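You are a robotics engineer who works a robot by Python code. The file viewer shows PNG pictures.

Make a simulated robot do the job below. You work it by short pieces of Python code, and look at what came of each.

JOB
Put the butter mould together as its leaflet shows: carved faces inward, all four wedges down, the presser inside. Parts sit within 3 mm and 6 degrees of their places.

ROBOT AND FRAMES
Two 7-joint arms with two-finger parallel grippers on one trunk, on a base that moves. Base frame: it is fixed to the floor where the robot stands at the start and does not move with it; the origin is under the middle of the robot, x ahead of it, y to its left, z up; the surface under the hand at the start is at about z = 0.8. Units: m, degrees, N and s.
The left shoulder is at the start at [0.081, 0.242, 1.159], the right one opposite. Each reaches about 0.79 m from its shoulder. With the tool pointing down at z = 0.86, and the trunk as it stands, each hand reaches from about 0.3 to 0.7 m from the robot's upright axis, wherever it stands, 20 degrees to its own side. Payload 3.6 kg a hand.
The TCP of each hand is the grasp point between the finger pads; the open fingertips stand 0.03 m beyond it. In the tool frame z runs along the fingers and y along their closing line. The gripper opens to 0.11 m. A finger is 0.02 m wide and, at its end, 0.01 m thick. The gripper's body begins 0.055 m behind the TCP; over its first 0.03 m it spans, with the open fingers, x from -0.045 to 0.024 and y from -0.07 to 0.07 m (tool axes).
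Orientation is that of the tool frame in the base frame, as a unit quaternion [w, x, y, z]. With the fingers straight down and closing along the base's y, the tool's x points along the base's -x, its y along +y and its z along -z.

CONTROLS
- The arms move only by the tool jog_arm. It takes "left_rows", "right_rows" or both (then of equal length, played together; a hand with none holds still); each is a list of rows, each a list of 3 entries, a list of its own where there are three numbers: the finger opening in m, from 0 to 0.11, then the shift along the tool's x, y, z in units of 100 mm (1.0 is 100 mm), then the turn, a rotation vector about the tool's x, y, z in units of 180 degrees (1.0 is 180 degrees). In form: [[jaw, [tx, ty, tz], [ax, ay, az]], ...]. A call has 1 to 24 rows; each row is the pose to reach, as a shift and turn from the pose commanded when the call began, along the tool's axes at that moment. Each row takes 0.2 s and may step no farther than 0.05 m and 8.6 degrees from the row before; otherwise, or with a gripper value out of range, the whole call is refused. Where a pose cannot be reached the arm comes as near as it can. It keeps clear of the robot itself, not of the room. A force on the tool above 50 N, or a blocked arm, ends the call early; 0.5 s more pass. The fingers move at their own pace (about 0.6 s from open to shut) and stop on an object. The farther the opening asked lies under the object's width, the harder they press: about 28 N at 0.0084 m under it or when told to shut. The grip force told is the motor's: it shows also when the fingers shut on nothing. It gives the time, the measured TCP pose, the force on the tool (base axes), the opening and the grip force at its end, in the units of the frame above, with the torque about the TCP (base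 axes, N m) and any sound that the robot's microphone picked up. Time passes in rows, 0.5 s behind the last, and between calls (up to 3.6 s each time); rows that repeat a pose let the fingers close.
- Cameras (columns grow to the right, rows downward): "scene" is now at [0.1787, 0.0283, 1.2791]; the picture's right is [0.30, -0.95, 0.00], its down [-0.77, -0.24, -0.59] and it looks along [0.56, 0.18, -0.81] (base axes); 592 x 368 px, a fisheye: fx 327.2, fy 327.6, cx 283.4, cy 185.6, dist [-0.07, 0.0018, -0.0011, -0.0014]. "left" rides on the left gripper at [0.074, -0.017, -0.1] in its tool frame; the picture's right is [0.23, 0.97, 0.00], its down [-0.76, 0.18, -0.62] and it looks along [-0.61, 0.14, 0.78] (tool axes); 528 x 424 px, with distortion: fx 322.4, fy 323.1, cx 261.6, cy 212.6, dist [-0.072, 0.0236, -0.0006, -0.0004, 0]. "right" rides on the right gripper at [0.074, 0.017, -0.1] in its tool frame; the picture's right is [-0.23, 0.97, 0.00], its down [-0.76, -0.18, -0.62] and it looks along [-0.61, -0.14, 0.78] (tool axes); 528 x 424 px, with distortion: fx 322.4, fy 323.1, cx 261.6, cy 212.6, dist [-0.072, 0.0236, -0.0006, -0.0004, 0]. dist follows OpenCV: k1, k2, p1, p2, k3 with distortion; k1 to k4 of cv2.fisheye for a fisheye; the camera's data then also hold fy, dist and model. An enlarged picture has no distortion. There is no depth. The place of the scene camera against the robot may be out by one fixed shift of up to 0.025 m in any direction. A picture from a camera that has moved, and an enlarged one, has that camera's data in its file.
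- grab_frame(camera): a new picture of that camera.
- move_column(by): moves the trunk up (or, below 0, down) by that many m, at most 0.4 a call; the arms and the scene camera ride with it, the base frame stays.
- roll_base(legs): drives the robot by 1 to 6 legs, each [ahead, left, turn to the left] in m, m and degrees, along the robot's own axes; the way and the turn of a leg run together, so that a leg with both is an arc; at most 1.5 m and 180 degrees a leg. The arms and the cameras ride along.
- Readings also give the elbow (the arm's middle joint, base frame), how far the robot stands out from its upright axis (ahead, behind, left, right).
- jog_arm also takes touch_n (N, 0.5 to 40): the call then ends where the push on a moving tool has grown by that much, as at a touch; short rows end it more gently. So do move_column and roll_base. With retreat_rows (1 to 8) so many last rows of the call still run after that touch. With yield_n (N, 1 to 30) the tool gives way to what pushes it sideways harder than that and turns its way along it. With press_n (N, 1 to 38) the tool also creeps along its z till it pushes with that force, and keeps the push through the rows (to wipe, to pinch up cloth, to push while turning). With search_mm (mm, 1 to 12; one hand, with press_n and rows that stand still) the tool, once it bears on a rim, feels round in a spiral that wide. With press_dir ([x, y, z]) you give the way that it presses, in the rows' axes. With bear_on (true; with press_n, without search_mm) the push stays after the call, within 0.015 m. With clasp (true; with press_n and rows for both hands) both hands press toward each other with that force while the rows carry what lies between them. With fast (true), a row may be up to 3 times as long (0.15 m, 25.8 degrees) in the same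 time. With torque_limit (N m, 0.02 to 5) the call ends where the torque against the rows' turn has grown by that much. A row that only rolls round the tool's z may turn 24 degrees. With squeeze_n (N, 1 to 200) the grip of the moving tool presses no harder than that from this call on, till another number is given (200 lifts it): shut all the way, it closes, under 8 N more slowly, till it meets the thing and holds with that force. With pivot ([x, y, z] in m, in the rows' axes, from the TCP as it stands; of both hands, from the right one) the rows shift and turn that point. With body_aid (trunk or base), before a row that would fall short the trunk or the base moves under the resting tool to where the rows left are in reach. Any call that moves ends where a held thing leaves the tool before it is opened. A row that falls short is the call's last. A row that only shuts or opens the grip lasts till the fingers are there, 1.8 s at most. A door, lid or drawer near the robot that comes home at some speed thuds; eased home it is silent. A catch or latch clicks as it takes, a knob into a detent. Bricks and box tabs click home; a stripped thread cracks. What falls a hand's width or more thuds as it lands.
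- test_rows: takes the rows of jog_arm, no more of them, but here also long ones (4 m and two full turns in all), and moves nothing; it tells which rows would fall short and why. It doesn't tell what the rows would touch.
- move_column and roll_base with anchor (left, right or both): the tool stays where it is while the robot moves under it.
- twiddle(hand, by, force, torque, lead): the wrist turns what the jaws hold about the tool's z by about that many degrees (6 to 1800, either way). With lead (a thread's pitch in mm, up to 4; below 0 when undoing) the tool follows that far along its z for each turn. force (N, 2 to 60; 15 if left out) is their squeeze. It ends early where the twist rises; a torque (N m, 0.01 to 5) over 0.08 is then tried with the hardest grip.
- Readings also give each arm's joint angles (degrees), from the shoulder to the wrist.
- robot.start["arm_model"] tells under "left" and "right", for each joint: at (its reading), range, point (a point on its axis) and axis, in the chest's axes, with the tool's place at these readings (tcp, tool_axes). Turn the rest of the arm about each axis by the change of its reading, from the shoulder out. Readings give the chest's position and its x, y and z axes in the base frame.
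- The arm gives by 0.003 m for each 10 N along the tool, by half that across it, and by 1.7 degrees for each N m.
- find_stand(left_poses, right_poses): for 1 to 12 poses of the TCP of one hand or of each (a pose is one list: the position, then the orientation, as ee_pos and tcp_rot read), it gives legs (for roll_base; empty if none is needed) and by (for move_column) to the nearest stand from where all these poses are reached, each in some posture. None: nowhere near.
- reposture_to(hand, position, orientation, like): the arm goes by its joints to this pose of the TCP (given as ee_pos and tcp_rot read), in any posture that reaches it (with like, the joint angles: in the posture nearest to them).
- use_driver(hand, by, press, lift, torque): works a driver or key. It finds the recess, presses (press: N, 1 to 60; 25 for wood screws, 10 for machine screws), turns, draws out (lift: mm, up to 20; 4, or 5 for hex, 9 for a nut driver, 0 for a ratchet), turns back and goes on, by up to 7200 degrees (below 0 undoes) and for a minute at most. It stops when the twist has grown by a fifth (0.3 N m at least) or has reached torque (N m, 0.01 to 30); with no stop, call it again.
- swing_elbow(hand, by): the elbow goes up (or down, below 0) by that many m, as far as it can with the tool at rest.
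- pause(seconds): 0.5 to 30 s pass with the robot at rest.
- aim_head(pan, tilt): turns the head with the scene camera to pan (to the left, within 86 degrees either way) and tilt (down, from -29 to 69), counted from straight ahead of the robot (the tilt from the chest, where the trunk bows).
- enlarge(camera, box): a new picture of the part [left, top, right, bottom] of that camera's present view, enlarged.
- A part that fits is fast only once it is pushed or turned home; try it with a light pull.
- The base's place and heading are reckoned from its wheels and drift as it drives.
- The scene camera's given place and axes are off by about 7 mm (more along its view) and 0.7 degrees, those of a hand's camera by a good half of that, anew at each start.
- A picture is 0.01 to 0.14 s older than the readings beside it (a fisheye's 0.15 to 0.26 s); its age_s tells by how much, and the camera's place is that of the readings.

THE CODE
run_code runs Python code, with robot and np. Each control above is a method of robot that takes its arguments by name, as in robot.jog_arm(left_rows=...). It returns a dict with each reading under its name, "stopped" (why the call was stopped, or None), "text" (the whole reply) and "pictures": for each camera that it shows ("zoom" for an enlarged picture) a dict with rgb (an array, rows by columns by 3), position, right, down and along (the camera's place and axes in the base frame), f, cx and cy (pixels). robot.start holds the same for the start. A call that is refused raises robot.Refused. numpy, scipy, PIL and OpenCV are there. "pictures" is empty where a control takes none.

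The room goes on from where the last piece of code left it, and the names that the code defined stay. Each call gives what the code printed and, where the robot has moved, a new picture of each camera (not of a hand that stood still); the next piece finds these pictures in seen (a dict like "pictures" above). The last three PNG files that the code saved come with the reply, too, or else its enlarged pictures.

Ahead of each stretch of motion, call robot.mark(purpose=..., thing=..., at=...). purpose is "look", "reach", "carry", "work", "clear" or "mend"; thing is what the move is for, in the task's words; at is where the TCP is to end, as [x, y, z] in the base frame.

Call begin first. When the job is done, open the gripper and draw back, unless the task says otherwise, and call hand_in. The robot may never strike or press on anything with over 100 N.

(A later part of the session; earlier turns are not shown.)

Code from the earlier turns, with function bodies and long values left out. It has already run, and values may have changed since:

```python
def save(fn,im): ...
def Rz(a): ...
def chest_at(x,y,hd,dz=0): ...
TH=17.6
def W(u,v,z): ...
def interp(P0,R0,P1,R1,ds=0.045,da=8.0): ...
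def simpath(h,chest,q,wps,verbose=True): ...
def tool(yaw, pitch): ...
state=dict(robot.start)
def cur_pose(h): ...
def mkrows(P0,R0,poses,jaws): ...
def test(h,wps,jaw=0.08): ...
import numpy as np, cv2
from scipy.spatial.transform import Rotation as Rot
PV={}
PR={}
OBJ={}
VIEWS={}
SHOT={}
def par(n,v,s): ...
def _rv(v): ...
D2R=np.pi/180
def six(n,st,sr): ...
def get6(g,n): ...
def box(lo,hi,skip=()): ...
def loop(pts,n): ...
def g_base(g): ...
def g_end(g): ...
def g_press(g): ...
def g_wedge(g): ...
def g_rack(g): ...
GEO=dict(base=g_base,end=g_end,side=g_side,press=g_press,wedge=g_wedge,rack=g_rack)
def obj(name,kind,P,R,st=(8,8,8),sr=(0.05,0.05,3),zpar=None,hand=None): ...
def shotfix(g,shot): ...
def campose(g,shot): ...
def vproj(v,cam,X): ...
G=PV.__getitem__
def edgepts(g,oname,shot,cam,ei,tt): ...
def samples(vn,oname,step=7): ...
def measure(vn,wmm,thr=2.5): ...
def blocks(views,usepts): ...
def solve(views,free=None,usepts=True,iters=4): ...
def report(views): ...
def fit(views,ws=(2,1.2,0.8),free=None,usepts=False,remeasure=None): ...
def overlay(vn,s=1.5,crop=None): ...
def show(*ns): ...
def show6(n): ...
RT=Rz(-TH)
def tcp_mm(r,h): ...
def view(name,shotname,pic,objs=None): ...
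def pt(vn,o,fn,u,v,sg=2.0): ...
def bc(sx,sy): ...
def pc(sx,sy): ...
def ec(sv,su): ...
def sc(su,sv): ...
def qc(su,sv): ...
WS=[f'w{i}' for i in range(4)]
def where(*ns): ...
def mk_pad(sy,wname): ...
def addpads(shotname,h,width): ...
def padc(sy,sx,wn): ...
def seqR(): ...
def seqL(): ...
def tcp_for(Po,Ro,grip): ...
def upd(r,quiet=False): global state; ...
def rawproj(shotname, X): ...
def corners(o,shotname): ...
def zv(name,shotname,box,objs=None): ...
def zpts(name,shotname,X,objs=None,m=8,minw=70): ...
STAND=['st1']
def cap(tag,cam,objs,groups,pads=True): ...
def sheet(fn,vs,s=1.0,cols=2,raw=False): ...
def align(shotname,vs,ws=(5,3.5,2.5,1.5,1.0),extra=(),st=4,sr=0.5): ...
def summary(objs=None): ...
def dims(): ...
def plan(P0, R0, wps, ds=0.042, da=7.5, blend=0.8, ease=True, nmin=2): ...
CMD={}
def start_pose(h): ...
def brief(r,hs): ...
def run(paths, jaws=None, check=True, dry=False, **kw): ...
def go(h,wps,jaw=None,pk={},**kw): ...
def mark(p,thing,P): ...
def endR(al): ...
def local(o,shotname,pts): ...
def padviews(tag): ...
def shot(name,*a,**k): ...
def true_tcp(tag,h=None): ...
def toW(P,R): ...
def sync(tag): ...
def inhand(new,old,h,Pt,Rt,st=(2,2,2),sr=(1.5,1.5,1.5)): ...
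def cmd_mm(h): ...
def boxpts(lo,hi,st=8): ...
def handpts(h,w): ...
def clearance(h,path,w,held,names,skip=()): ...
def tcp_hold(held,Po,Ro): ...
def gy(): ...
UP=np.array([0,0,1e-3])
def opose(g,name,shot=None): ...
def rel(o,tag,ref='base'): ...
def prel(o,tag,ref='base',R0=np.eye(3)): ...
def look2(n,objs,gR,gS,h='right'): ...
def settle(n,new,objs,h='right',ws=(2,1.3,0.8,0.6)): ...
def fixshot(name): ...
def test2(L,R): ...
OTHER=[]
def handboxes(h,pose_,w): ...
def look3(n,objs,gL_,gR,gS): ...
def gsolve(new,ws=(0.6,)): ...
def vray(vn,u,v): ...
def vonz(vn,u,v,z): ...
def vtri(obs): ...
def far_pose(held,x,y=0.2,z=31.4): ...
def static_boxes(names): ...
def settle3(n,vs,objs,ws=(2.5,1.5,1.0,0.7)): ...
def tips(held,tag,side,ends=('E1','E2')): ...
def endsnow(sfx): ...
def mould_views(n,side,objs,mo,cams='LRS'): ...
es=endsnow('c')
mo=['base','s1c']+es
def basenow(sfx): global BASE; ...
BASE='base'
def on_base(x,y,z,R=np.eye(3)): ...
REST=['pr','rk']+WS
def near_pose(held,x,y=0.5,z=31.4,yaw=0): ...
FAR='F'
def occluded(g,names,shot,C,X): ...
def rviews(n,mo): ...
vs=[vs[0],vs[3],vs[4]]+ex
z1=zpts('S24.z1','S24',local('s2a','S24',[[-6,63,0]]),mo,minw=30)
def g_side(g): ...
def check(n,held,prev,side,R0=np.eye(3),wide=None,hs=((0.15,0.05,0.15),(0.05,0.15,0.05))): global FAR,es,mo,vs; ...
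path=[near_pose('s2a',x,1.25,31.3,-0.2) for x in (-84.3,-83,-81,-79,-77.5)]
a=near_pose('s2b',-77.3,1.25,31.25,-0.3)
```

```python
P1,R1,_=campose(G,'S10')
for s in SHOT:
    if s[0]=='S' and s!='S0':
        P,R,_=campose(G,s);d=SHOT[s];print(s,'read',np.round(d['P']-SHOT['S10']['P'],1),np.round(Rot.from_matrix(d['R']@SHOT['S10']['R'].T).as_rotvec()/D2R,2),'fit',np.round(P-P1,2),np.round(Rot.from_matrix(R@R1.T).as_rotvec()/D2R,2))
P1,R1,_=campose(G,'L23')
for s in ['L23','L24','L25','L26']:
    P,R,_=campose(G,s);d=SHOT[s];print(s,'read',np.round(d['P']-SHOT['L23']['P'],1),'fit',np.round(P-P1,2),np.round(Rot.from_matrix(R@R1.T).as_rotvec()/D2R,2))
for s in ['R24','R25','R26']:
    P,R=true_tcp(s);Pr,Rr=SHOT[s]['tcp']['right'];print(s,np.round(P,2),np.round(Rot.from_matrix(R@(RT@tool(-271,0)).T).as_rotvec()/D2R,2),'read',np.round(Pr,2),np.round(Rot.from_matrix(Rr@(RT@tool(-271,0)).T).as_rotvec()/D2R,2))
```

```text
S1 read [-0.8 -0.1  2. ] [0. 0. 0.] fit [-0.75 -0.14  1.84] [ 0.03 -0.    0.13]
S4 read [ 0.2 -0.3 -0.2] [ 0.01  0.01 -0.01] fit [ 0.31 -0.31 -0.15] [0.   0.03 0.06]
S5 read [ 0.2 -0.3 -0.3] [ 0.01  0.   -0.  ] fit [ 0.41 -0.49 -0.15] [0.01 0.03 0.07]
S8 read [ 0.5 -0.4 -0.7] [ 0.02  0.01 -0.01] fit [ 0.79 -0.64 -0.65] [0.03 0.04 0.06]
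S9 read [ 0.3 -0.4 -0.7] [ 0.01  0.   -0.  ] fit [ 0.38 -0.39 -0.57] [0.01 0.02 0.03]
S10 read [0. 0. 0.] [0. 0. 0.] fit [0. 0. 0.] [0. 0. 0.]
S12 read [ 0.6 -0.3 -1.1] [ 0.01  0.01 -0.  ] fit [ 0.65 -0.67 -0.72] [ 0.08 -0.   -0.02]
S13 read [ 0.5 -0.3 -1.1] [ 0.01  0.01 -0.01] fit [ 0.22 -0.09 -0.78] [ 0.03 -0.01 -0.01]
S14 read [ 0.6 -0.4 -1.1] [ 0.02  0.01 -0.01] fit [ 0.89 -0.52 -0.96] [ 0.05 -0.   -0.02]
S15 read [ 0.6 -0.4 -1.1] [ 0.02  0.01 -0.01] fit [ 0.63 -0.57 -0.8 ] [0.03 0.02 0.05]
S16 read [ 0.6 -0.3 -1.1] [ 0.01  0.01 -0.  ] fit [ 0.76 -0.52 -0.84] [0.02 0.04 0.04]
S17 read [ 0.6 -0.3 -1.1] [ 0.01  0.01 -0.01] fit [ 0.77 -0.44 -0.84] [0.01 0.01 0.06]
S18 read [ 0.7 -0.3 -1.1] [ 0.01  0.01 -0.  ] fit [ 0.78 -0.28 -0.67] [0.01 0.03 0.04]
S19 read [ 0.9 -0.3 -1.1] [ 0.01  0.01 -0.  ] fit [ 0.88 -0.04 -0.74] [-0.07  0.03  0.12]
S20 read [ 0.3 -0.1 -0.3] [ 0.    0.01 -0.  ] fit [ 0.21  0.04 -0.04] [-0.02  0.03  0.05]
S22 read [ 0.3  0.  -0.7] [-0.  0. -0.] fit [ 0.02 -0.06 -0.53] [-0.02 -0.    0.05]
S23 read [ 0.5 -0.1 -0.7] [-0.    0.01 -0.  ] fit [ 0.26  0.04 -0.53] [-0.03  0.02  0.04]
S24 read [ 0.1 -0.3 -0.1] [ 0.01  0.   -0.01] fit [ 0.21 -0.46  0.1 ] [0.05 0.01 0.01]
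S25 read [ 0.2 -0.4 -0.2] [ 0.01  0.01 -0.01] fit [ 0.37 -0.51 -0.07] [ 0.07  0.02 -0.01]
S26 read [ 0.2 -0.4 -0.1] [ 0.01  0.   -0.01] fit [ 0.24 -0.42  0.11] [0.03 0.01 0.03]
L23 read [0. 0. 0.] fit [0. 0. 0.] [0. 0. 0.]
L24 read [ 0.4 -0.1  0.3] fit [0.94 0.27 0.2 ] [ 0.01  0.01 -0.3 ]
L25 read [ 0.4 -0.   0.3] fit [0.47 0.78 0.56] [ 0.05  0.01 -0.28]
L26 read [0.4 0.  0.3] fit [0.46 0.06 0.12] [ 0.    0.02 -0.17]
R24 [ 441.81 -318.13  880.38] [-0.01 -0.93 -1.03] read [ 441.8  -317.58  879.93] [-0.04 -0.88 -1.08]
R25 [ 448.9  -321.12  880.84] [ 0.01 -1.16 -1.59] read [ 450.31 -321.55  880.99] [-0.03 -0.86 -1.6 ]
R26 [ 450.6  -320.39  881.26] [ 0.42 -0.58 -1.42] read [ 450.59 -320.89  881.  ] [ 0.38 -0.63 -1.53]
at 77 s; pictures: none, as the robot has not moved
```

```python
_look3=look3
def look3(n,*a):
    o=_look3(n,*a)
    for k,m in zip('xyz',(0,0,0.15)): PR[f'S{n}.t'+k]=(m,0.15)
    for k,m in zip('xyz',(0,0.01,0.02)): PR[f'S{n}.r'+k]=(m,0.025)
    return o
sync('R26')
mark('work','second side board',near_pose('s2c',-38)[0])
path=[near_pose('s2c',x,1.05,31.25,-0.3) for x in (-76.2,-75.5,-73.5,-71.5,-70)]
r=run({'right':path})
check(27,'s2d','s2c',-1)
sheet('a.png',vs[:3],0.9,3)
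```

```text
sync [ 1.25 -0.2   0.4 ] [0.16 0.36 0.08]
right t 78.2 uvz [ 457.1 -320.3  879.3] F(uvz) [-0.3 -0.1  0. ] T [-0.01  0.03  0.  ] w 0.0115 grip 27.9 q [103.2, 61.8, -110.2, 110.3, -120.4, 86.0, 115.9]
  > right joints allow a turn about the tool's z of: [60.0, -290.0]
  off aim mm [ 0.52  0.15 -1.43] deg [ 0.08 -0.1  -0.01]
L27.l s2d:81/0.18 F27:106/0.20 E127:113/0.11 E227:54/0.13
S27.l s2d:109/0.10 F27:94/0.10 E127:164/0.13
R27.a s2d:29/0.02 E227:143/0.10
R27.b s2d:23/0.04 F27:36/0.16 E127:20/0.06 E227:45/0.11
s2d in base19 [-70.04   1.    30.73] deg [ 0.16 -0.26 -0.35]
E127 in base19 [ 0.35 63.32 31.12] deg [-0.01  0.02 -0.68]
E227 in base19 [ -4.85 -62.48  31.12] deg [-0.04  0.04 -0.68]
F27 in base19 [37.86 -0.81 31.12] deg [ 0.01  0.01 -0.69]
E127 tip in board: gap -3.78  along 0.19  up 0.23 | shoulder gap 32.35 along -0.02
E227 tip in board: gap -8.20  along 0.25  up 0.62 | shoulder gap 27.92 along 0.04
at 78 s; pictures: scene, right, a.png
```

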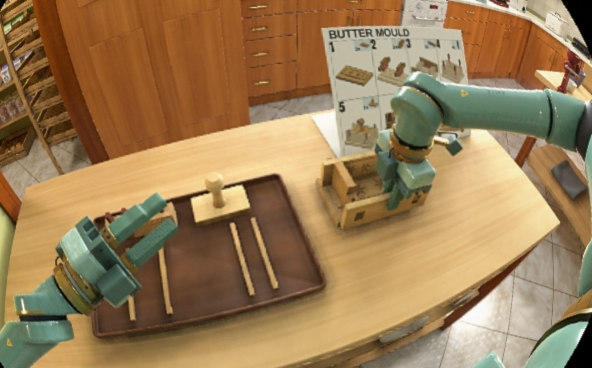

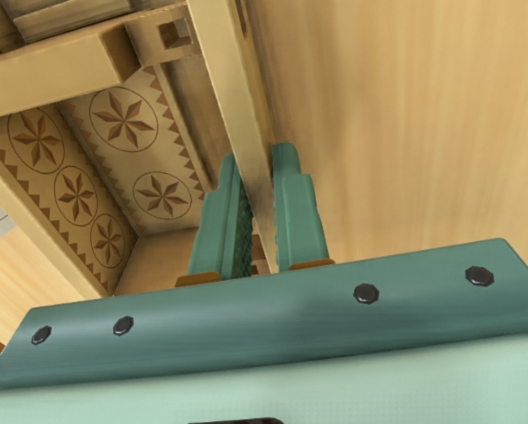

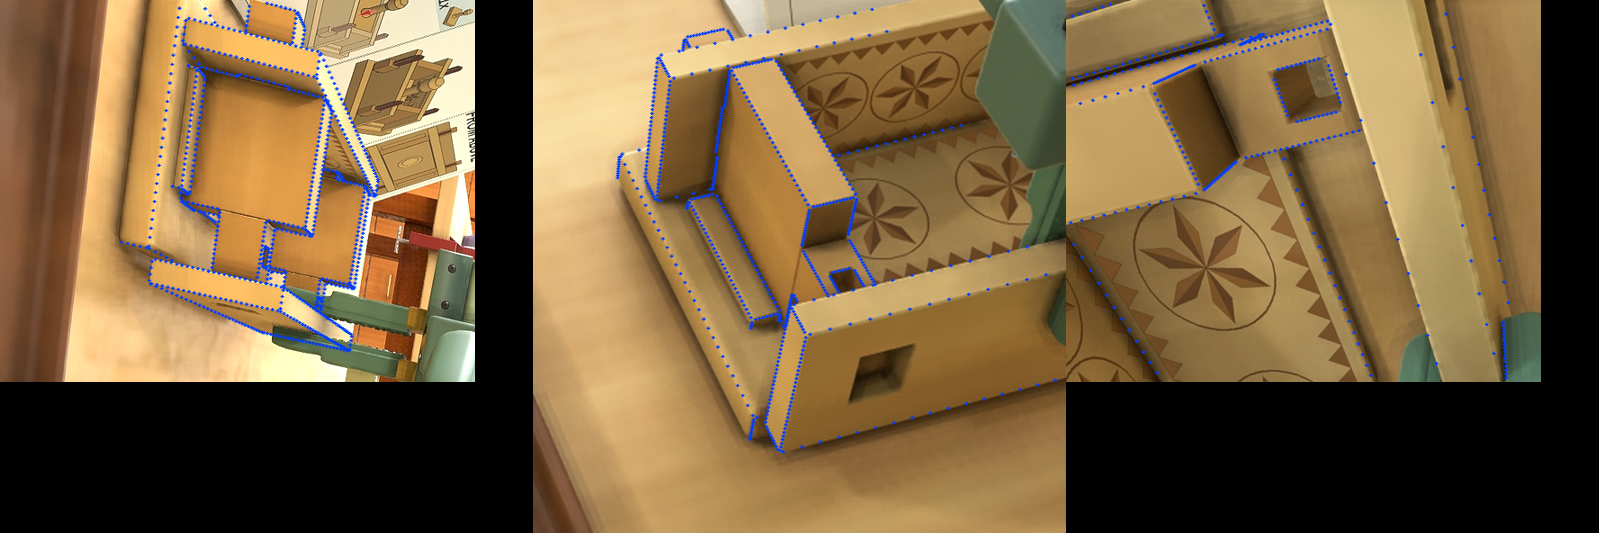

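```python
sync('R27')
path=[near_pose('s2d',x,0.95,31.85,-0.2) for x in (-69.7,-68,-65,-62,-59,-57)]
r=run({'right':path})
check(28,'s2e','s2d',-1);report(['S28.b'])
```

```text
sync [-0.2  -0.23 -0.61] [ 0.12 -0.26 -0.06]
right t 79.8 uvz [ 470.  -321.2  881.2] F(uvz) [-0.4  0.2  0.1] T [-0.01  0.01  0.02] w 0.0115 grip 28.3 q [103.2, 59.8, -109.8, 107.1, -119.6, 86.6, 114.2]
  > right joints allow a turn about the tool's z of: [60.0, -290.0]
  off aim mm [ 0.35 -0.04 -0.05] deg [-0.35  0.14 -0.02]
L28.l s2e:83/0.16 F28:105/0.19 E128:118/0.10 E228:34/0.16
S28.l s2e:107/0.13 F28:93/0.11 E128:163/0.15
R28.a s2e:27/0.03 E228:157/0.15
R28.b s2e:23/0.05 F28:34/0.22 E128:19/0.09 E228:41/0.10
s2e in base19 [-57.24   0.75  31.98] deg [-0.37 -0.17 -0.33]
E128 in base19 [ 0.83 63.05 31.12] deg [-0.01  0.04 -0.42]
E228 in base19 [ -3.9  -63.03  31.12] deg [-0.04  0.04 -0.17]
F28 in base19 [37.85 -0.75 31.12] deg [ 0.01  0.01 -0.72]
E128 tip in board: gap -16.08  along -0.20  up -0.39 | shoulder gap 20.05 along -0.26
E228 tip in board: gap -20.09  along -0.71  up -1.18 | shoulder gap 16.04 along -0.61
S28.b base19:88/0.39 s2e:101/0.10
at 80 s; pictures: scene, right, 402_zoom.png, 403_zoom.png, 404_zoom.png
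```

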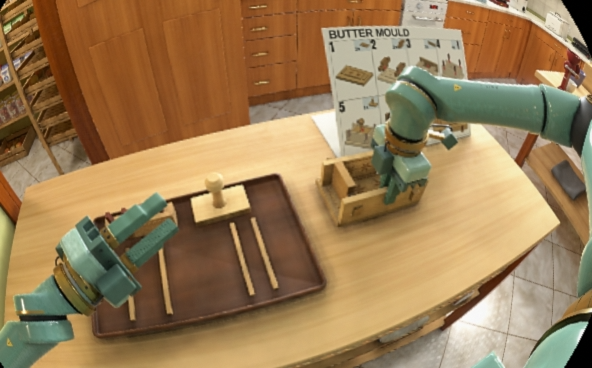

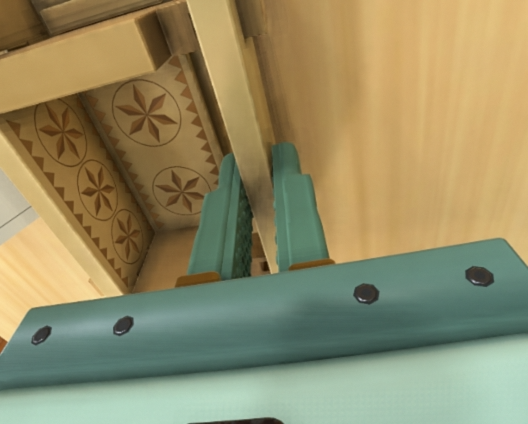

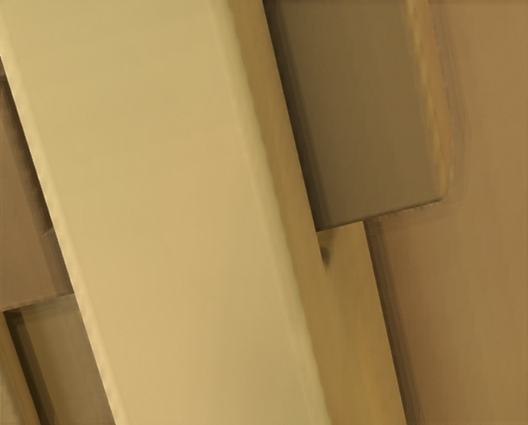

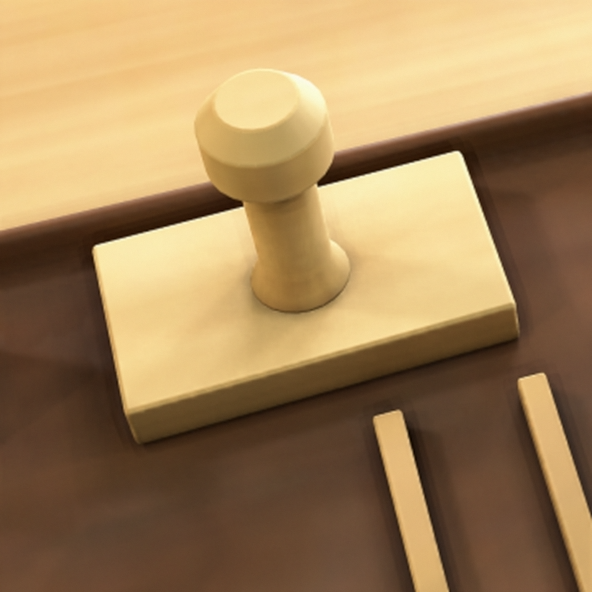

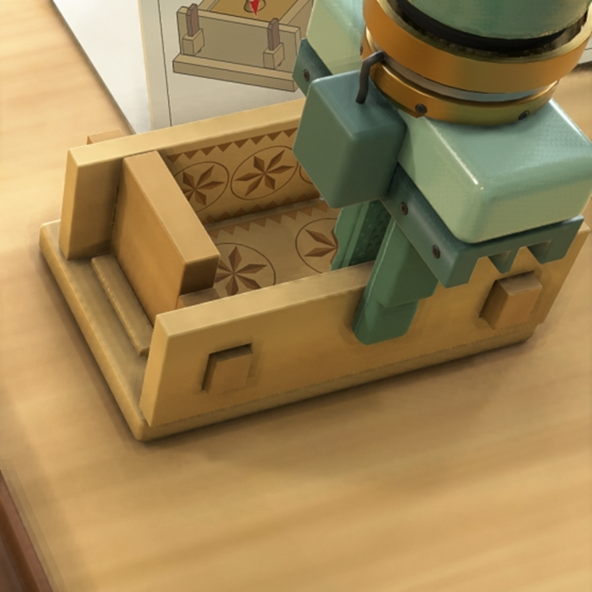

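```python
sync('R28')
path=[near_pose('s2e',x,0.45,31.4,-0.15) for x in (-55.5,-52,-48,-44.5,-42,-40,-38.6,-37.6)]
r=run({'right':path})
check(29,'s2f','s2e',-1,wide=(4,3,2,1.3,1.0,0.7));report(['S29.b']);tips(FAR,'R29',1,es)
sheet('a.png',vs[:3],0.9,3)
```

```text
sync [-0.35 -0.03  0.33] [-0.22 -0.17 -0.15]
right t 81.4 uvz [ 489.  -322.4  882.6] F(uvz) [-1.1 -0.4  1.2] T [ 0.01  0.02 -0.04] w 0.0115 grip 28.3 q [102.6, 57.1, -109.0, 101.6, -117.3, 86.6, 110.6]
  > right joints allow a turn about the tool's z of: [60.0, -280.0]
  off aim mm [0.03 0.09 1.6 ] deg [-0.    0.64  0.28]
L29.l s2f:68/0.18 F29:104/0.18 E129:90/0.17 E229:44/0.17
S29.l s2f:106/0.22 F29:87/0.12 E129:163/0.11
R29.a s2f:27/0.09 F29:4/0.56 E229:114/0.06
R29.b s2f:23/0.15 F29:46/0.21 E129:11/0.35 E229:38/0.02
s2f in base19 [-37.94   0.34  31.4 ] deg [0.01 0.18 0.11]
E129 in base19 [ 1.26 63.13 31.12] deg [-0.01  0.07 -0.53]
E229 in base19 [ -0.23 -63.33  31.12] deg [-0.04  0.03 -0.4 ]
F29 in base19 [38.38 -0.17 31.12] deg [ 0.01  0.01 -0.03]
E129 tip in board: gap -34.47  along 0.53  up -0.31 | shoulder gap 1.66 along 0.13
E229 tip in board: gap -36.19  along -0.20  up -0.33 | shoulder gap -0.07 along -0.51
S29.b base19:109/0.32 s2f:92/0.08
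E129 tip in board: gap -36.63  along 0.25  up -0.09 | shoulder gap -0.50 along -0.06
E229 tip in board: gap -35.21  along 0.66  up -0.02 | shoulder gap 0.92 along 0.43
at 81 s; pictures: scene, right, a.png
```

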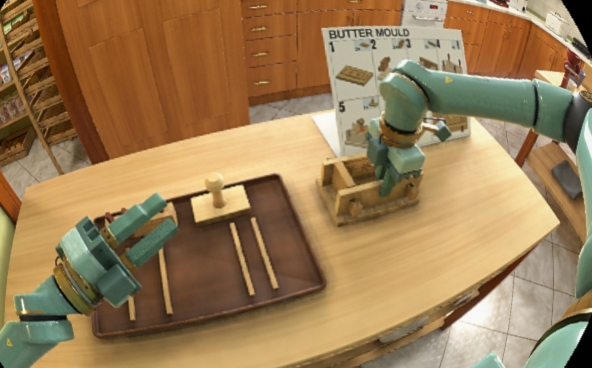

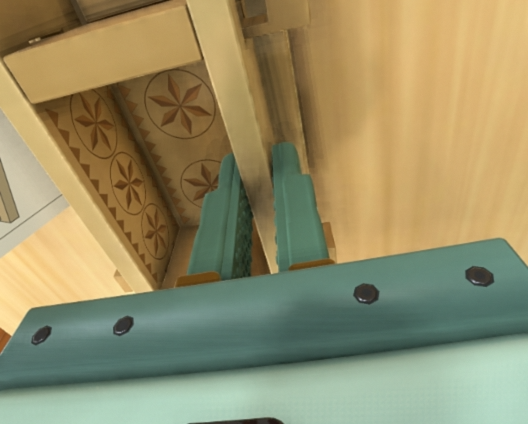

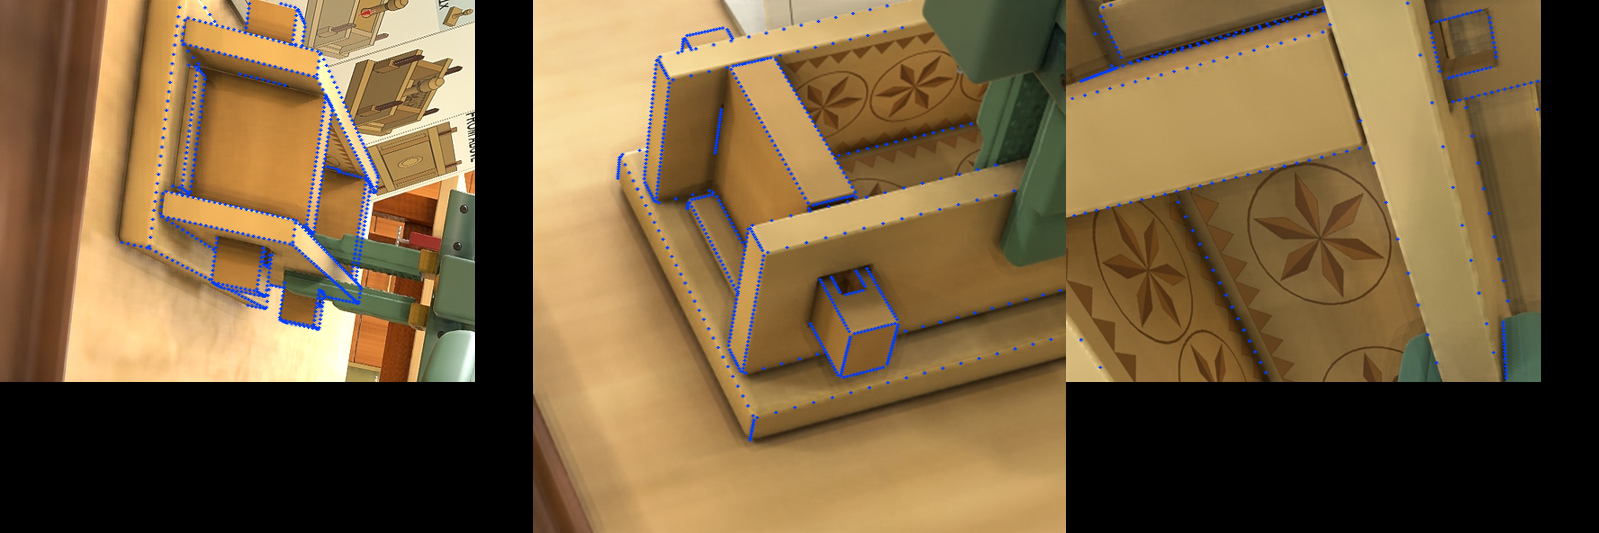

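```python
print(state['robot x, y, heading'],state['chest position'])
for hd,dv in [(15,0.09),(12,0.11),(15,0.12)]:
    st=W(-0.004,dv,0);ch=chest_at(st[0],st[1],TH+hd);print('=====',hd,dv)
    wps=[('w3',W(0.586,0.08,0.89),tool(-270,0)),('m',W(0.53,-0.1,0.97),tool(-180,0)),('NL',W(0.476,-0.26,0.91),tool(-90,0)),('w2',W(0.587,0.115,0.89),tool(-90,0)),('m',W(0.53,-0.1,0.97),tool(-180,0)),('NR',W(0.474,-0.386,0.91),tool(-270,0)),
      ('w0',W(0.589,0.187,0.89),tool(-270,0)),('w0up',W(0.589,0.187,0.95),tool(-270,0)),('FR',W(0.577,-0.388,0.91),tool(-270,0)),('pr',W(0.587,-0.032,0.89),tool(-270,0)),('pr2',W(0.587,-0.032,0.89),tool(-180,0)),('in',W(0.527,-0.324,0.96),tool(-180,0))]
    simpath('right',ch,state['right_joint angles'],wps)
```

```text
[-0.0038, -0.0007, 16.8] [0.0594, 0.0182, 1.1595]
===== 15 0.09
w3           err   0.0 jump    8 q [  99   28 -103   79 -116   92  129] margin 42 elbow [ 0.45 -0.17  1.15]
m            err   0.0 jump   10 q [ 117   62 -111  110 -115   98   31] margin 34 elbow [ 0.36 -0.33  1.2 ]
NL           err   0.0 jump    9 q [  95   91  -96  115 -124   96  -79] margin 28 elbow [ 0.24 -0.42  1.15]
w2           err   0.0 jump   10 q [  94   22  -96   74 -122   97  -53] margin 41 elbow [ 0.45 -0.13  1.13]
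m            err   0.0 jump    8 q [ 102   64  -93  110 -124  108   26] margin 34 elbow [ 0.36 -0.34  1.16]
NR           err   0.0 jump    5 q [  71  100  -76  100 -114   88   79] margin 44 elbow [ 0.2  -0.43  1.18]
w0           err   0.0 jump   13 q [  87    8  -81   57 -139  108  119] margin 25 elbow [ 0.44 -0.06  1.09]
w0up         err   0.0 jump    4 q [  95    9  -84   60 -134  112  119] margin 30 elbow [ 0.44 -0.06  1.13]
FR           err   0.0 jump   10 q [  84   80  -82   73 -120   99   67] margin 43 elbow [ 0.29 -0.4   1.14]
pr           err   0.0 jump    8 q [  83   46  -80   90 -135  107  114] margin 28 elbow [ 0.41 -0.26  1.1 ]
pr2          err   0.0 jump    7 q [  95   46  -97   90 -122   95   31] margin 41 elbow [ 0.42 -0.26  1.13]
in           err   0.0 jump    8 q [  97   89  -88   98 -125  108  -10] margin 39 elbow [ 0.25 -0.41  1.16]
===== 12 0.11
w3           err   0.0 jump    7 q [  98   26 -103   77 -116   92  126] margin 44 elbow [ 0.43 -0.16  1.14]
m            err   0.0 jump   10 q [ 117   60 -112  107 -113   97   28] margin 34 elbow [ 0.35 -0.32  1.2 ]
NL           err   0.0 jump    9 q [ 100   87 -101  112 -123   96  -82] margin 32 elbow [ 0.23 -0.41  1.15]
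w2           err   0.0 jump   10 q [  96   20  -98   72 -119   95  -55] margin 43 elbow [ 0.44 -0.13  1.13]
m            err   0.0 jump    8 q [ 105   61  -96  107 -122  106   24] margin 37 elbow [ 0.35 -0.33  1.17]
NR           err   0.0 jump    5 q [  75   95  -78   95 -116   92   75] margin 47 elbow [ 0.19 -0.42  1.16]
w0           err   0.0 jump   13 q [  88    6  -83   56 -137  107  118] margin 27 elbow [ 0.43 -0.05  1.1 ]
w0up         err   0.0 jump    4 q [  95    7  -85   59 -132  111  117] margin 30 elbow [ 0.43 -0.06  1.14]
FR           err   0.0 jump   10 q [  88   75  -86   67 -120   99   63] margin 43 elbow [ 0.29 -0.38  1.14]
pr           err   0.0 jump    8 q [  86   44  -83   87 -133  105  112] margin 31 elbow [ 0.4  -0.25  1.1 ]
pr2          err   0.0 jump    7 q [  97   44 -100   87 -120   93   28] margin 44 elbow [ 0.41 -0.25  1.14]
in           err   0.0 jump    8 q [ 102   84  -94   93 -124  107  -13] margin 40 elbow [ 0.25 -0.4   1.16]
===== 15 0.12
w3           err   0.0 jump    6 q [  99   33 -103   83 -116   91  128] margin 43 elbow [ 0.44 -0.16  1.15]
m            err   0.0 jump   10 q [ 116   67 -109  110 -117  101   25] margin 34 elbow [ 0.35 -0.32  1.19]
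NL           err   0.0 jump    9 q [  89   94  -90  112 -122   95  -84] margin 31 elbow [ 0.23 -0.39  1.16]
w2           err   0.0 jump    9 q [  92   28  -92   78 -127  100  -55] margin 37 elbow [ 0.44 -0.13  1.12]
m            err   0.0 jump    8 q [  98   68  -87  110 -126  111   21] margin 34 elbow [ 0.35 -0.32  1.16]
NR           err   0.0 jump    5 q [  66  101  -73   94 -110   87   74] margin 46 elbow [ 0.2  -0.4   1.18]
w0           err   0.0 jump   11 q [  85   14  -79   65 -142  110  119] margin 22 elbow [ 0.44 -0.06  1.09]
w0up         err   0.0 jump    4 q [  93   15  -81   67 -137  115  118] margin 27 elbow [ 0.45 -0.06  1.13]
FR           err   0.0 jump    9 q [  81   80  -78   67 -121   99   61] margin 43 elbow [ 0.29 -0.37  1.14]
pr           err   0.0 jump    9 q [  81   50  -77   91 -136  107  111] margin 27 elbow [ 0.4  -0.25  1.09]
pr2          err   0.0 jump    7 q [  93   51  -94   91 -124   97   27] margin 39 elbow [ 0.41 -0.25  1.13]
in           err   0.0 jump    8 q [  92   90  -84   94 -124  107  -16] margin 39 elbow [ 0.24 -0.39  1.16]
at 81 s; pictures: none, as the robot has not moved
```

```python
sync('R29')
tgt=near_pose('s2f',-37.2,0.2,31.2,-0.35)
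P,R=on_base(-37.5,0.2,0);P[2]=0;obj('N','side',P,R,st=(1.5,1,0),sr=(0.02,0.02,0.7),zpar=lambda g:g('zE'))
r=run({'right':[tgt,tgt]})
top=(tgt[0]+UP*115+W(0.02,-0.02,0),tgt[1])
mark('clear','second side board',top[0])
pR=plan(*tgt,[(tgt[0]+UP*50,tgt[1]),top])
r=run({'right':[tgt]+pR},{'right':[0.032]*(len(pR)+1)})
es=endsnow('30');P,R=opose(G,FAR);P[2]=0;FAR='F30';obj(FAR,'side',P,R,st=(2,0.5,0),sr=(0.02,0.02,1),zpar=lambda g:g('zE'));b=basenow('30');NEAR='N'
MO=[BASE,FAR,NEAR]+es
vL,vR,vS=look3(30,MO+REST,[MO],[MO],[MO,[es[0],NEAR],[es[1],NEAR],['pr','rk']+WS])
for v in vS[1:3]: VIEWS[v]['objs']=MO
vs=vL+vR+vS
settle3(30,vs,MO);report(vs)
def mouldrep(tag):
    for e in es+[NEAR]: prel(e,tag,BASE)
    prel(FAR,tag,BASE,R0=Rz(180));tips(FAR,tag,1,es);tips(NEAR,tag,-1,es)
mouldrep('S30');prel(BASE,'S30','base')
sheet('a.png',[vR[0],vS[0]],1.2)
```

```text
sync [-0.24 -0.12  0.31] [0.16 0.2  0.22]
right t 81.9 uvz [ 488.3 -321.9  882.1] F(uvz) [-0.8 -0.4 -1.3] T [-0.01  0.06  0.05] w 0.0115 grip 28.3 q [102.5, 57.2, -109.0, 101.9, -117.8, 86.3, 111.6]
  > right joints allow a turn about the tool's z of: [60.0, -290.0]
  off aim mm [-1.02  0.89  0.98] deg [-0.22  0.14 -0.05]
right t 84.1 uvz [ 509.2 -342.8  996.2] F(uvz) [0.4 0.5 0.7] T [-0.02  0.02  0.  ] w 0.0316 grip 0.1 q [117.4, 57.5, -108.6, 97.2, -113.3, 102.0, 97.9]
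  > right joints allow a turn about the tool's z of: [80.0, -270.0]
  off aim mm [-0.16  0.    0.08] deg [-0.29  0.24  0.2 ]
L30.base30 base30:94/0.18 F30:110/0.15 N:115/0.11 E130:116/0.09 E230:67/0.13
R30.base30 base30:67/0.18 F30:67/0.19 N:28/0.24 E130:48/0.18 E230:130/0.14
S30.base30 base30:122/0.34 F30:124/0.19 N:136/0.14 E130:126/0.14 E230:102/0.21
S30.E130 base30:114/0.35 F30:123/0.15 N:146/0.16 E130:130/0.12 E230:113/0.19
S30.E230 base30:100/0.23 F30:81/0.22 N:152/0.14 E130:139/0.12 E230:120/0.22
S30.pr pr:68/0.18 rk:44/0.20 w0:25/0.09 w1:12/0.11
E130 in base30 [ 0.48 63.22 31.12] deg [-0.    0.07 -0.67]
E230 in base30 [  0.29 -62.79  31.12] deg [-0.03  0.03 -0.25]
N in base30 [-37.39   0.95  31.12] deg [-0.   -0.   -0.15]
F30 in base30 [38.54 -0.75 31.12] deg [ 0.02  0.02 -0.19]
E130 tip in board: gap -35.51  along -0.34  up -0.09 | shoulder gap 0.61 along -0.64
E230 tip in board: gap -35.74  along -0.71  up -0.01 | shoulder gap 0.39 along -0.75
E130 tip in board: gap -36.08  along 0.04  up 0.08 | shoulder gap 0.05 along -0.29
E230 tip in board: gap -35.94  along -0.58  up 0.03 | shoulder gap 0.18 along -0.65
base30 in base [-0.16 -0.04  0.  ] deg [ 0.    0.   -0.03]
at 84 s; pictures: scene, right, a.png
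```

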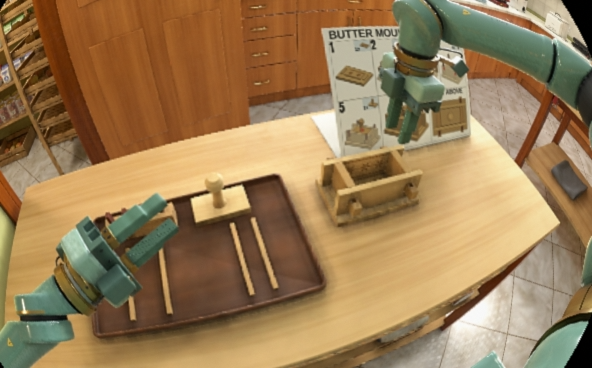

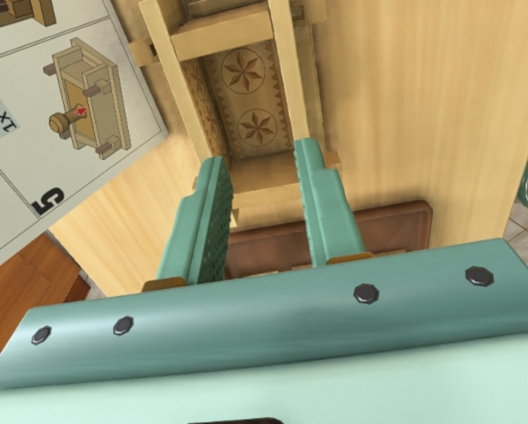

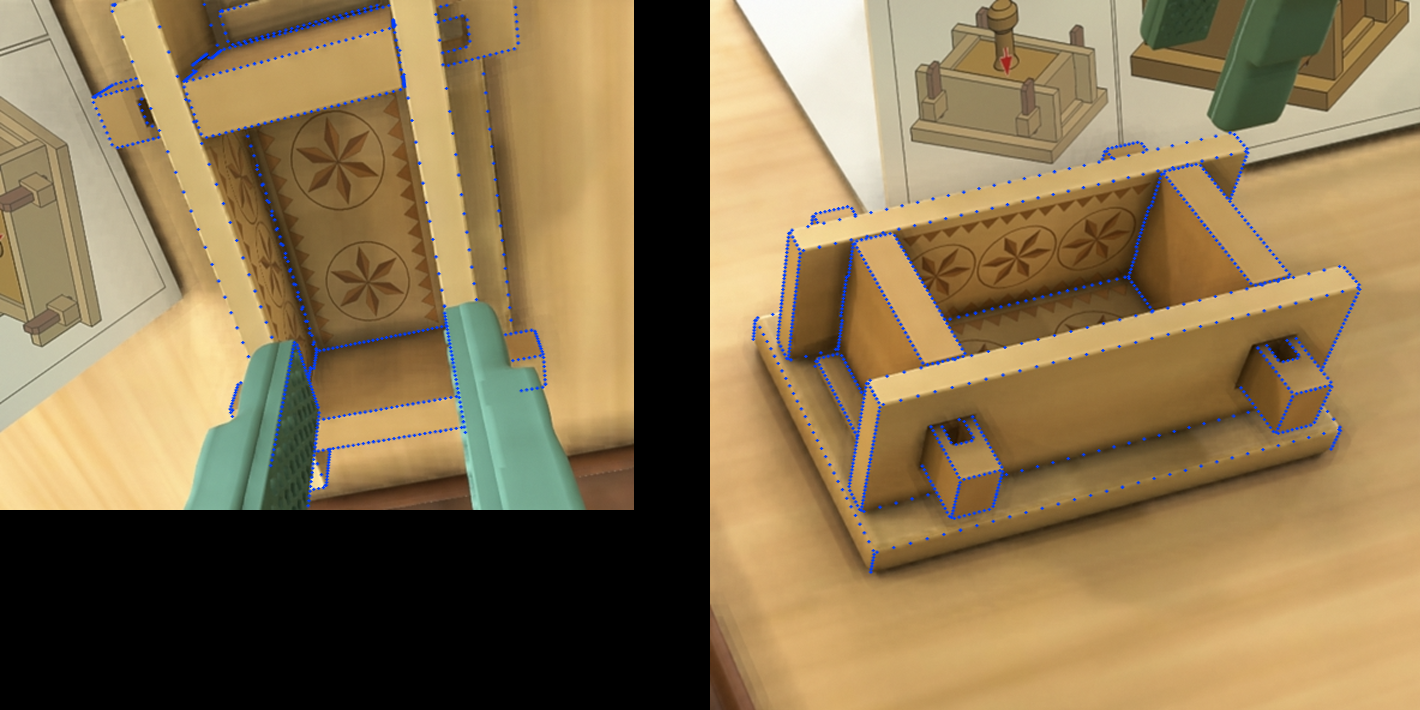

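```python
mark('reach','first wedge',W(0.586,0.08,0.89))
r=upd(robot.roll_base(legs=[[0.005,0.095,13.0]]),True);CMD['left']=CMD['right']=None;brief(r,['left','right']);print(r['robot x, y, heading'],r['stands out'])
for k,s in (('tx',5),('ty',5),('tz',0),('rx',0),('ry',0),('rz',0.6)): par('st2.'+k,0,s)
STAND[0]='st2'
vL,vR,vS=look3(31,MO+REST,[MO,['rk']+WS,['pr']],[['pr'],['rk']+WS],[MO,['pr'],['rk']+WS])
vs=vL+vR+vS;print(vs)
fit(vs,ws=(6,4,3,2,1.3,0.8),free=lambda k:k.split('.')[0] in ('st2','L31','R31','S31'));report(vs);show6('st2');show6('S31');show6('R31')
sheet('a.png',vL[:1]+vR+vS,0.8,3)
```

```text
left t 85.6 uvz [ 393.4  251.1 1004.8] F(uvz) [-0.4  0.2 -0.1] T [ 0.01 -0.01 -0.02] w 0.0396 grip 0.1 q [33.5, 53.2, -50.3, 134.1, 29.2, -11.7, -61.6]
right t 85.6 uvz [ 569.3 -120.4  995.4] F(uvz) [-0.   0.9 -0.5] T [-0.01 -0.02  0.01] w 0.0316 grip 0.1 q [117.3, 57.4, -108.5, 97.2, -113.3, 101.9, 98.0]
[-0.0316, 0.0885, 30.1] [0.57, 0.308, 0.552, 0.561]
['L31.base30', 'L31.rk', 'L31.pr', 'R31.pr', 'R31.rk', 'S31.base30', 'S31.pr', 'S31.rk']
L31.base30 base30:98/0.28 F30:106/0.17 N:97/0.16 E130:112/0.11 E230:57/0.14
L31.rk rk:51/0.34
L31.pr pr:72/0.28
R31.pr pr:89/0.07
R31.rk rk:72/0.15 w3:24/0.05
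S31.base30 base30:98/0.43 F30:103/0.20 N:118/0.16 E130:85/0.12 E230:70/0.19
S31.pr pr:121/0.12
S31.rk rk:139/0.12 w0:62/0.08 w1:62/0.10 w2:62/0.12 w3:60/0.16
st2.tx=2.07(0.20) st2.ty=-0.65(0.26) st2.tz=0.00(-1.00) st2.rx=0.00(-1.00) st2.ry=0.00(-1.00) st2.rz=0.04(0.03)
S31.tx=0.16(0.14) S31.ty=-0.24(0.14) S31.tz=-0.07(0.11) S31.rx=0.05(0.01) S31.ry=0.01(0.02) S31.rz=-0.02(0.02)
R31.tx=-0.61(0.32) R31.ty=1.53(0.33) R31.tz=0.27(0.30) R31.rx=0.28(0.09) R31.ry=0.18(0.09) R31.rz=0.17(0.04)
at 86 s; pictures: scene, right, left, a.png
```

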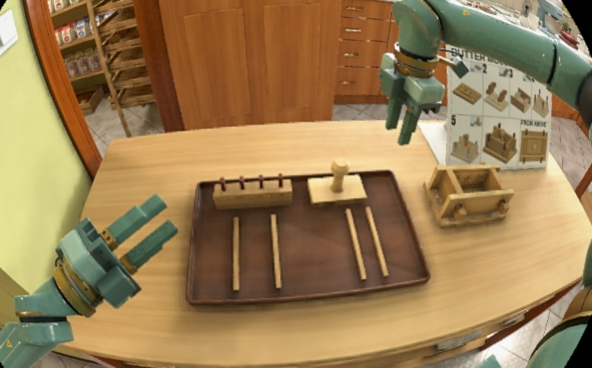

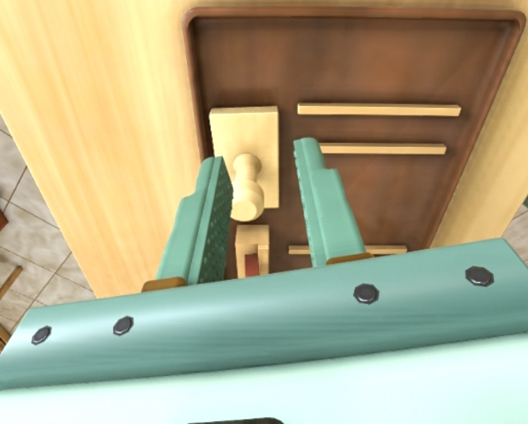

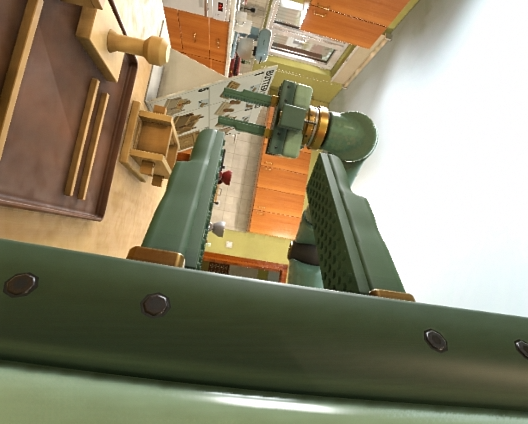

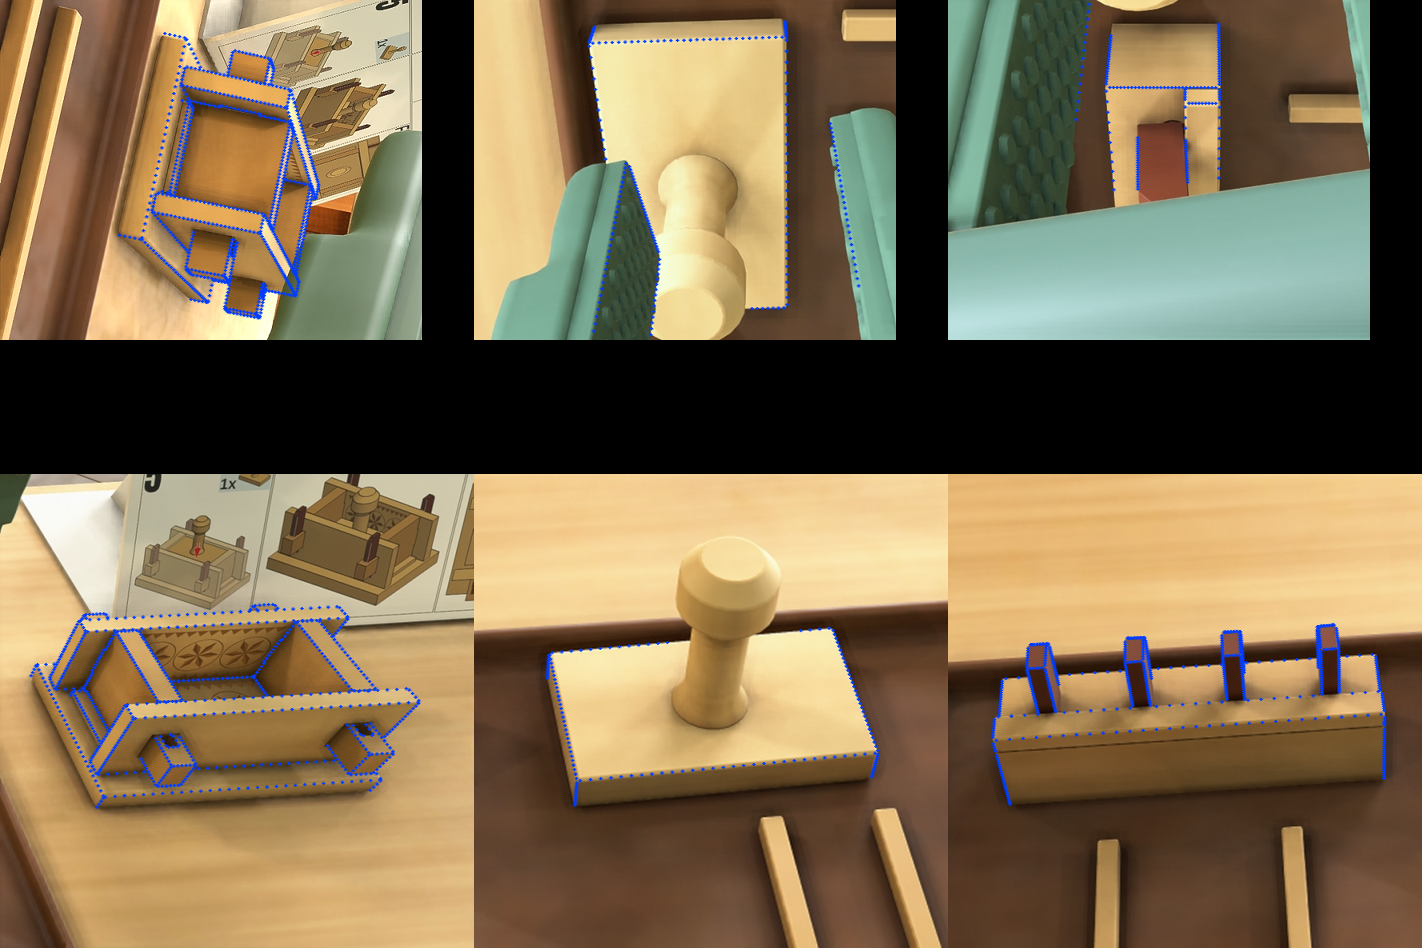

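```python
def true_tcp(tag,h=None):
    s=SHOT[tag];h=h or s['cam'];Pt,Rt=s['tcp'][h];c,t,Rs=shotfix(G,tag);P,R=c+Rs@(Pt-c)+t,Rs@Rt
    t,Rs=get6(G,s['stand']);return Rs@P+t,Rs@R
sync('R31');sync('L31')
DEPTH=12.0
def wedge_grasp(w,yaw,lean=True):
    P,R=opose(G,w);Ry_=Rz(np.degrees(np.arctan2(R[1,0],R[0,0])))
    Rr=R if lean else Ry_
    return toW(P+R@np.array([8,0,-DEPTH])+Rr@np.array([0,0,PV['padZ']]),Rr@RT@tool(yaw,0))
g=wedge_grasp('w3',-270,False);pre=(g[0]+UP*42,g[1])
OTHER[:]=handboxes('left',start_pose('left'),0.04)
path=plan(*start_pose('right'),[(pre[0]+UP*35+W(0,-0.04,0),pre[1]),pre])
clearance('right',path,0.032,None,MO+REST)
r=run({'right':path},{'right':0.03})
vL,vR,vS=look3(32,MO+REST,[],[['w3','rk'],['w3'],['w2','w1','w0']],[['rk']+WS])
vs=vR+vS
fit(vs,ws=(3,2,1.3,0.8,0.5),free=lambda k:k.split('.')[0] in ('R32','S32'));report(vs);show6('R32')
where(*WS,'rk')
sheet('a.png',vR[:2],1.3)
```

```text
sync [0.63 1.58 0.64] [0.41 0.22 0.32]
sync [0.26 0.97 0.47] [-0.03  0.14  0.08]
rows 7 clear: [('fing/w3', (31.2, 6))]
right t 87.6 uvz [588.2  75.4 932.1] F(uvz) [0.4 0.2 0.2] T [-0.01  0.01 -0.01] w 0.0297 grip 0.0 q [103.0, 25.6, -101.8, 78.1, -114.6, 96.5, 125.8]
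  > right joints allow a turn about the tool's z of: [50.0, -300.0]
  off aim mm [-0.24 -4.02  0.35] deg [-0.12 -0.23 -0.15]
R32.w3 w3:165/0.06
R32.w3 w3:165/0.06
R32.w2 w2:77/0.07 w1:65/0.07 w0:27/0.05
S32.rk rk:143/0.09 w0:62/0.12 w1:61/0.11 w2:60/0.11 w3:48/0.26
R32.tx=-1.70(0.10) R32.ty=2.56(0.09) R32.tz=-0.02(0.23) R32.rx=0.01(0.09) R32.ry=0.49(0.09) R32.rz=0.14(0.03)
w0 [582.97 187.65 871.95] rot [-0.23 -2.71 -1.87] sd [0.21 0.21 0.  ]
w1 [581.95 151.65 871.95] rot [-0.01 -2.89 -1.91] sd [0.2  0.19 0.  ]
w2 [580.92 115.7  871.95] rot [-0.06 -2.85 -1.94] sd [0.19 0.18 0.  ]
w3 [579.87  79.5  871.95] rot [ 0.07 -2.85 -0.86] sd [0.18 0.18 0.  ]
rk [571.44 133.92 837.48] rot [ 0.   0.  -1.6] sd [0.2  0.19 0.2 ]
at 88 s; pictures: scene, right, a.png
```

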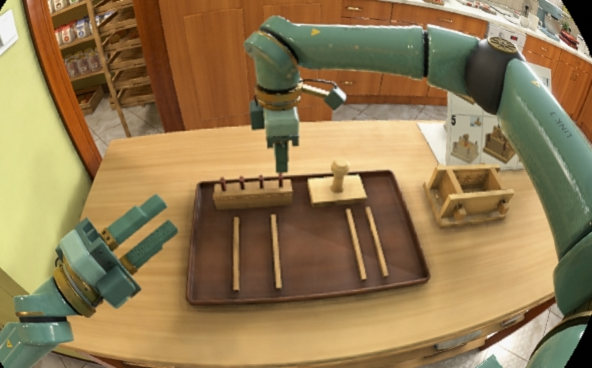

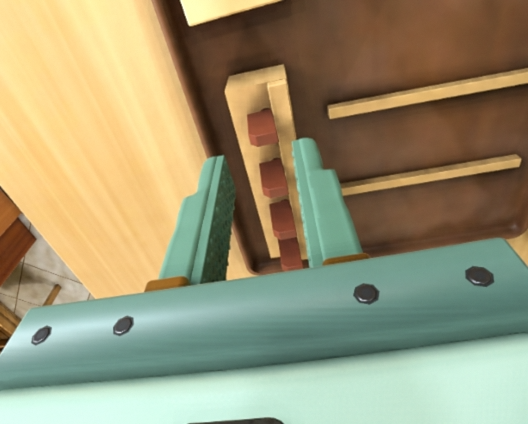

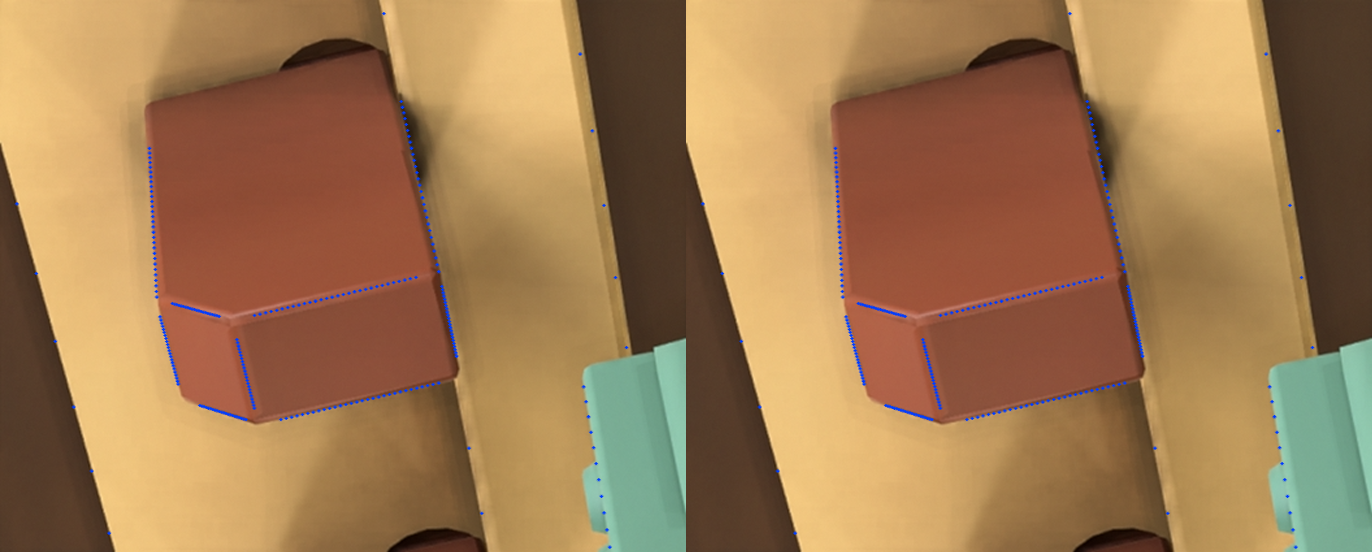

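```python
ex=[zv('R32.rk','R32',[190,40,330,200],['rk','w3','w2']),zv('R32.pr','R32',[150,0,300,70],['pr'])]
vs=list(dict.fromkeys(vR+vS+ex))
PV['wH']=34.0
fit(vs,ws=(1.5,0.8,0.5),free=lambda k:k.split('.')[0] in ('R32','S32','w3'));report(vs);show6('R32');where('w3')
sync('R32')
g=wedge_grasp('w3',-270,True)
path=plan(*start_pose('right'),[(g[0]+UP*22,g[1]),g],ds=0.016,blend=0.4);n=len(path)
r=run({'right':path+[g]*2},{'right':list(np.linspace(0.03,0.026,n))+[0.026,0.0]})
inhand('w3h','w3','right',*cmd_mm('right'),st=(1.5,0.3,1.5),sr=(0.5,1,1.5));OBJ['w3h']['P'][1]=np.sign(OBJ['w3h']['P'][1])*8.0
REST=['pr','rk','w0','w1','w2']
vL,vR,vS=look3(33,MO+REST+['w3h'],[],[['w3h'],['rk','w2','w1']],[['rk','w0','w1','w2','w3h']])
vs=vR+vS
fit(vs,ws=(2,1.3,0.8,0.5),free=lambda k:k.split('.')[0] in ('R33','S33','w3h'));report(vs);show6('R33');show6('w3h');print(opose(G,'w3h'))
sheet('a.png',vR[:2],1.3)
```

```text
R32.w3 w3:161/0.08
R32.w2 w2:86/0.12 w1:70/0.11 w0:29/0.06
S32.rk rk:144/0.08 w0:64/0.11 w1:63/0.09 w2:62/0.11 w3:50/0.11
R32.rk rk:89/0.14 w3:67/0.08 w2:61/0.11
R32.pr pr:36/0.05
R32.tx=-1.77(0.10) R32.ty=2.87(0.12) R32.tz=-0.16(0.09) R32.rx=-0.05(0.07) R32.ry=0.35(0.07) R32.rz=0.22(0.03)
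w3 [579.99  79.76 871.95] rot [ 0.18 -2.79 -1.49] sd [0.05 0.07 0.  ]
sync [ 0.17 -1.22  0.15] [-0.17  0.14  0.1 ]
right t 90.0 uvz [588.   77.2 889.7] F(uvz) [ 1.8 -0.8 -0.3] T [-0.07 -0.03 -0.02] w 0.0152 grip 28.2 q [98.3, 25.7, -102.2, 79.6, -119.0, 90.6, 132.0]
  > right joints allow a turn about the tool's z of: [60.0, -300.0]
  off aim mm [ 0.84 -2.28 -0.  ] deg [-0.29 -0.55 -0.34]
R33.w3h w3h:105/0.04
R33.rk rk:27/0.26 w2:7/0.25
S33.rk rk:131/0.08 w0:64/0.11 w1:64/0.11 w2:23/0.12
R33.tx=-1.54(0.13) R33.ty=-0.50(0.23) R33.tz=0.54(0.36) R33.rx=0.02(0.15) R33.ry=0.21(0.14) R33.rz=-0.18(0.11)
w3h.tx=-0.09(0.50) w3h.ty=-0.20(0.15) w3h.tz=-0.99(0.69) w3h.rx=-0.77(0.28) w3h.ry=-1.12(0.65) w3h.rz=-0.11(0.77)
(array([-0.0877,  7.8034, 16.3921]), array([[-0.002 , -0.9998,  0.0196],
       [-0.9999,  0.0017, -0.0135],
       [ 0.0134, -0.0196, -0.9997]]))
at 90 s; pictures: scene, right, a.png
```

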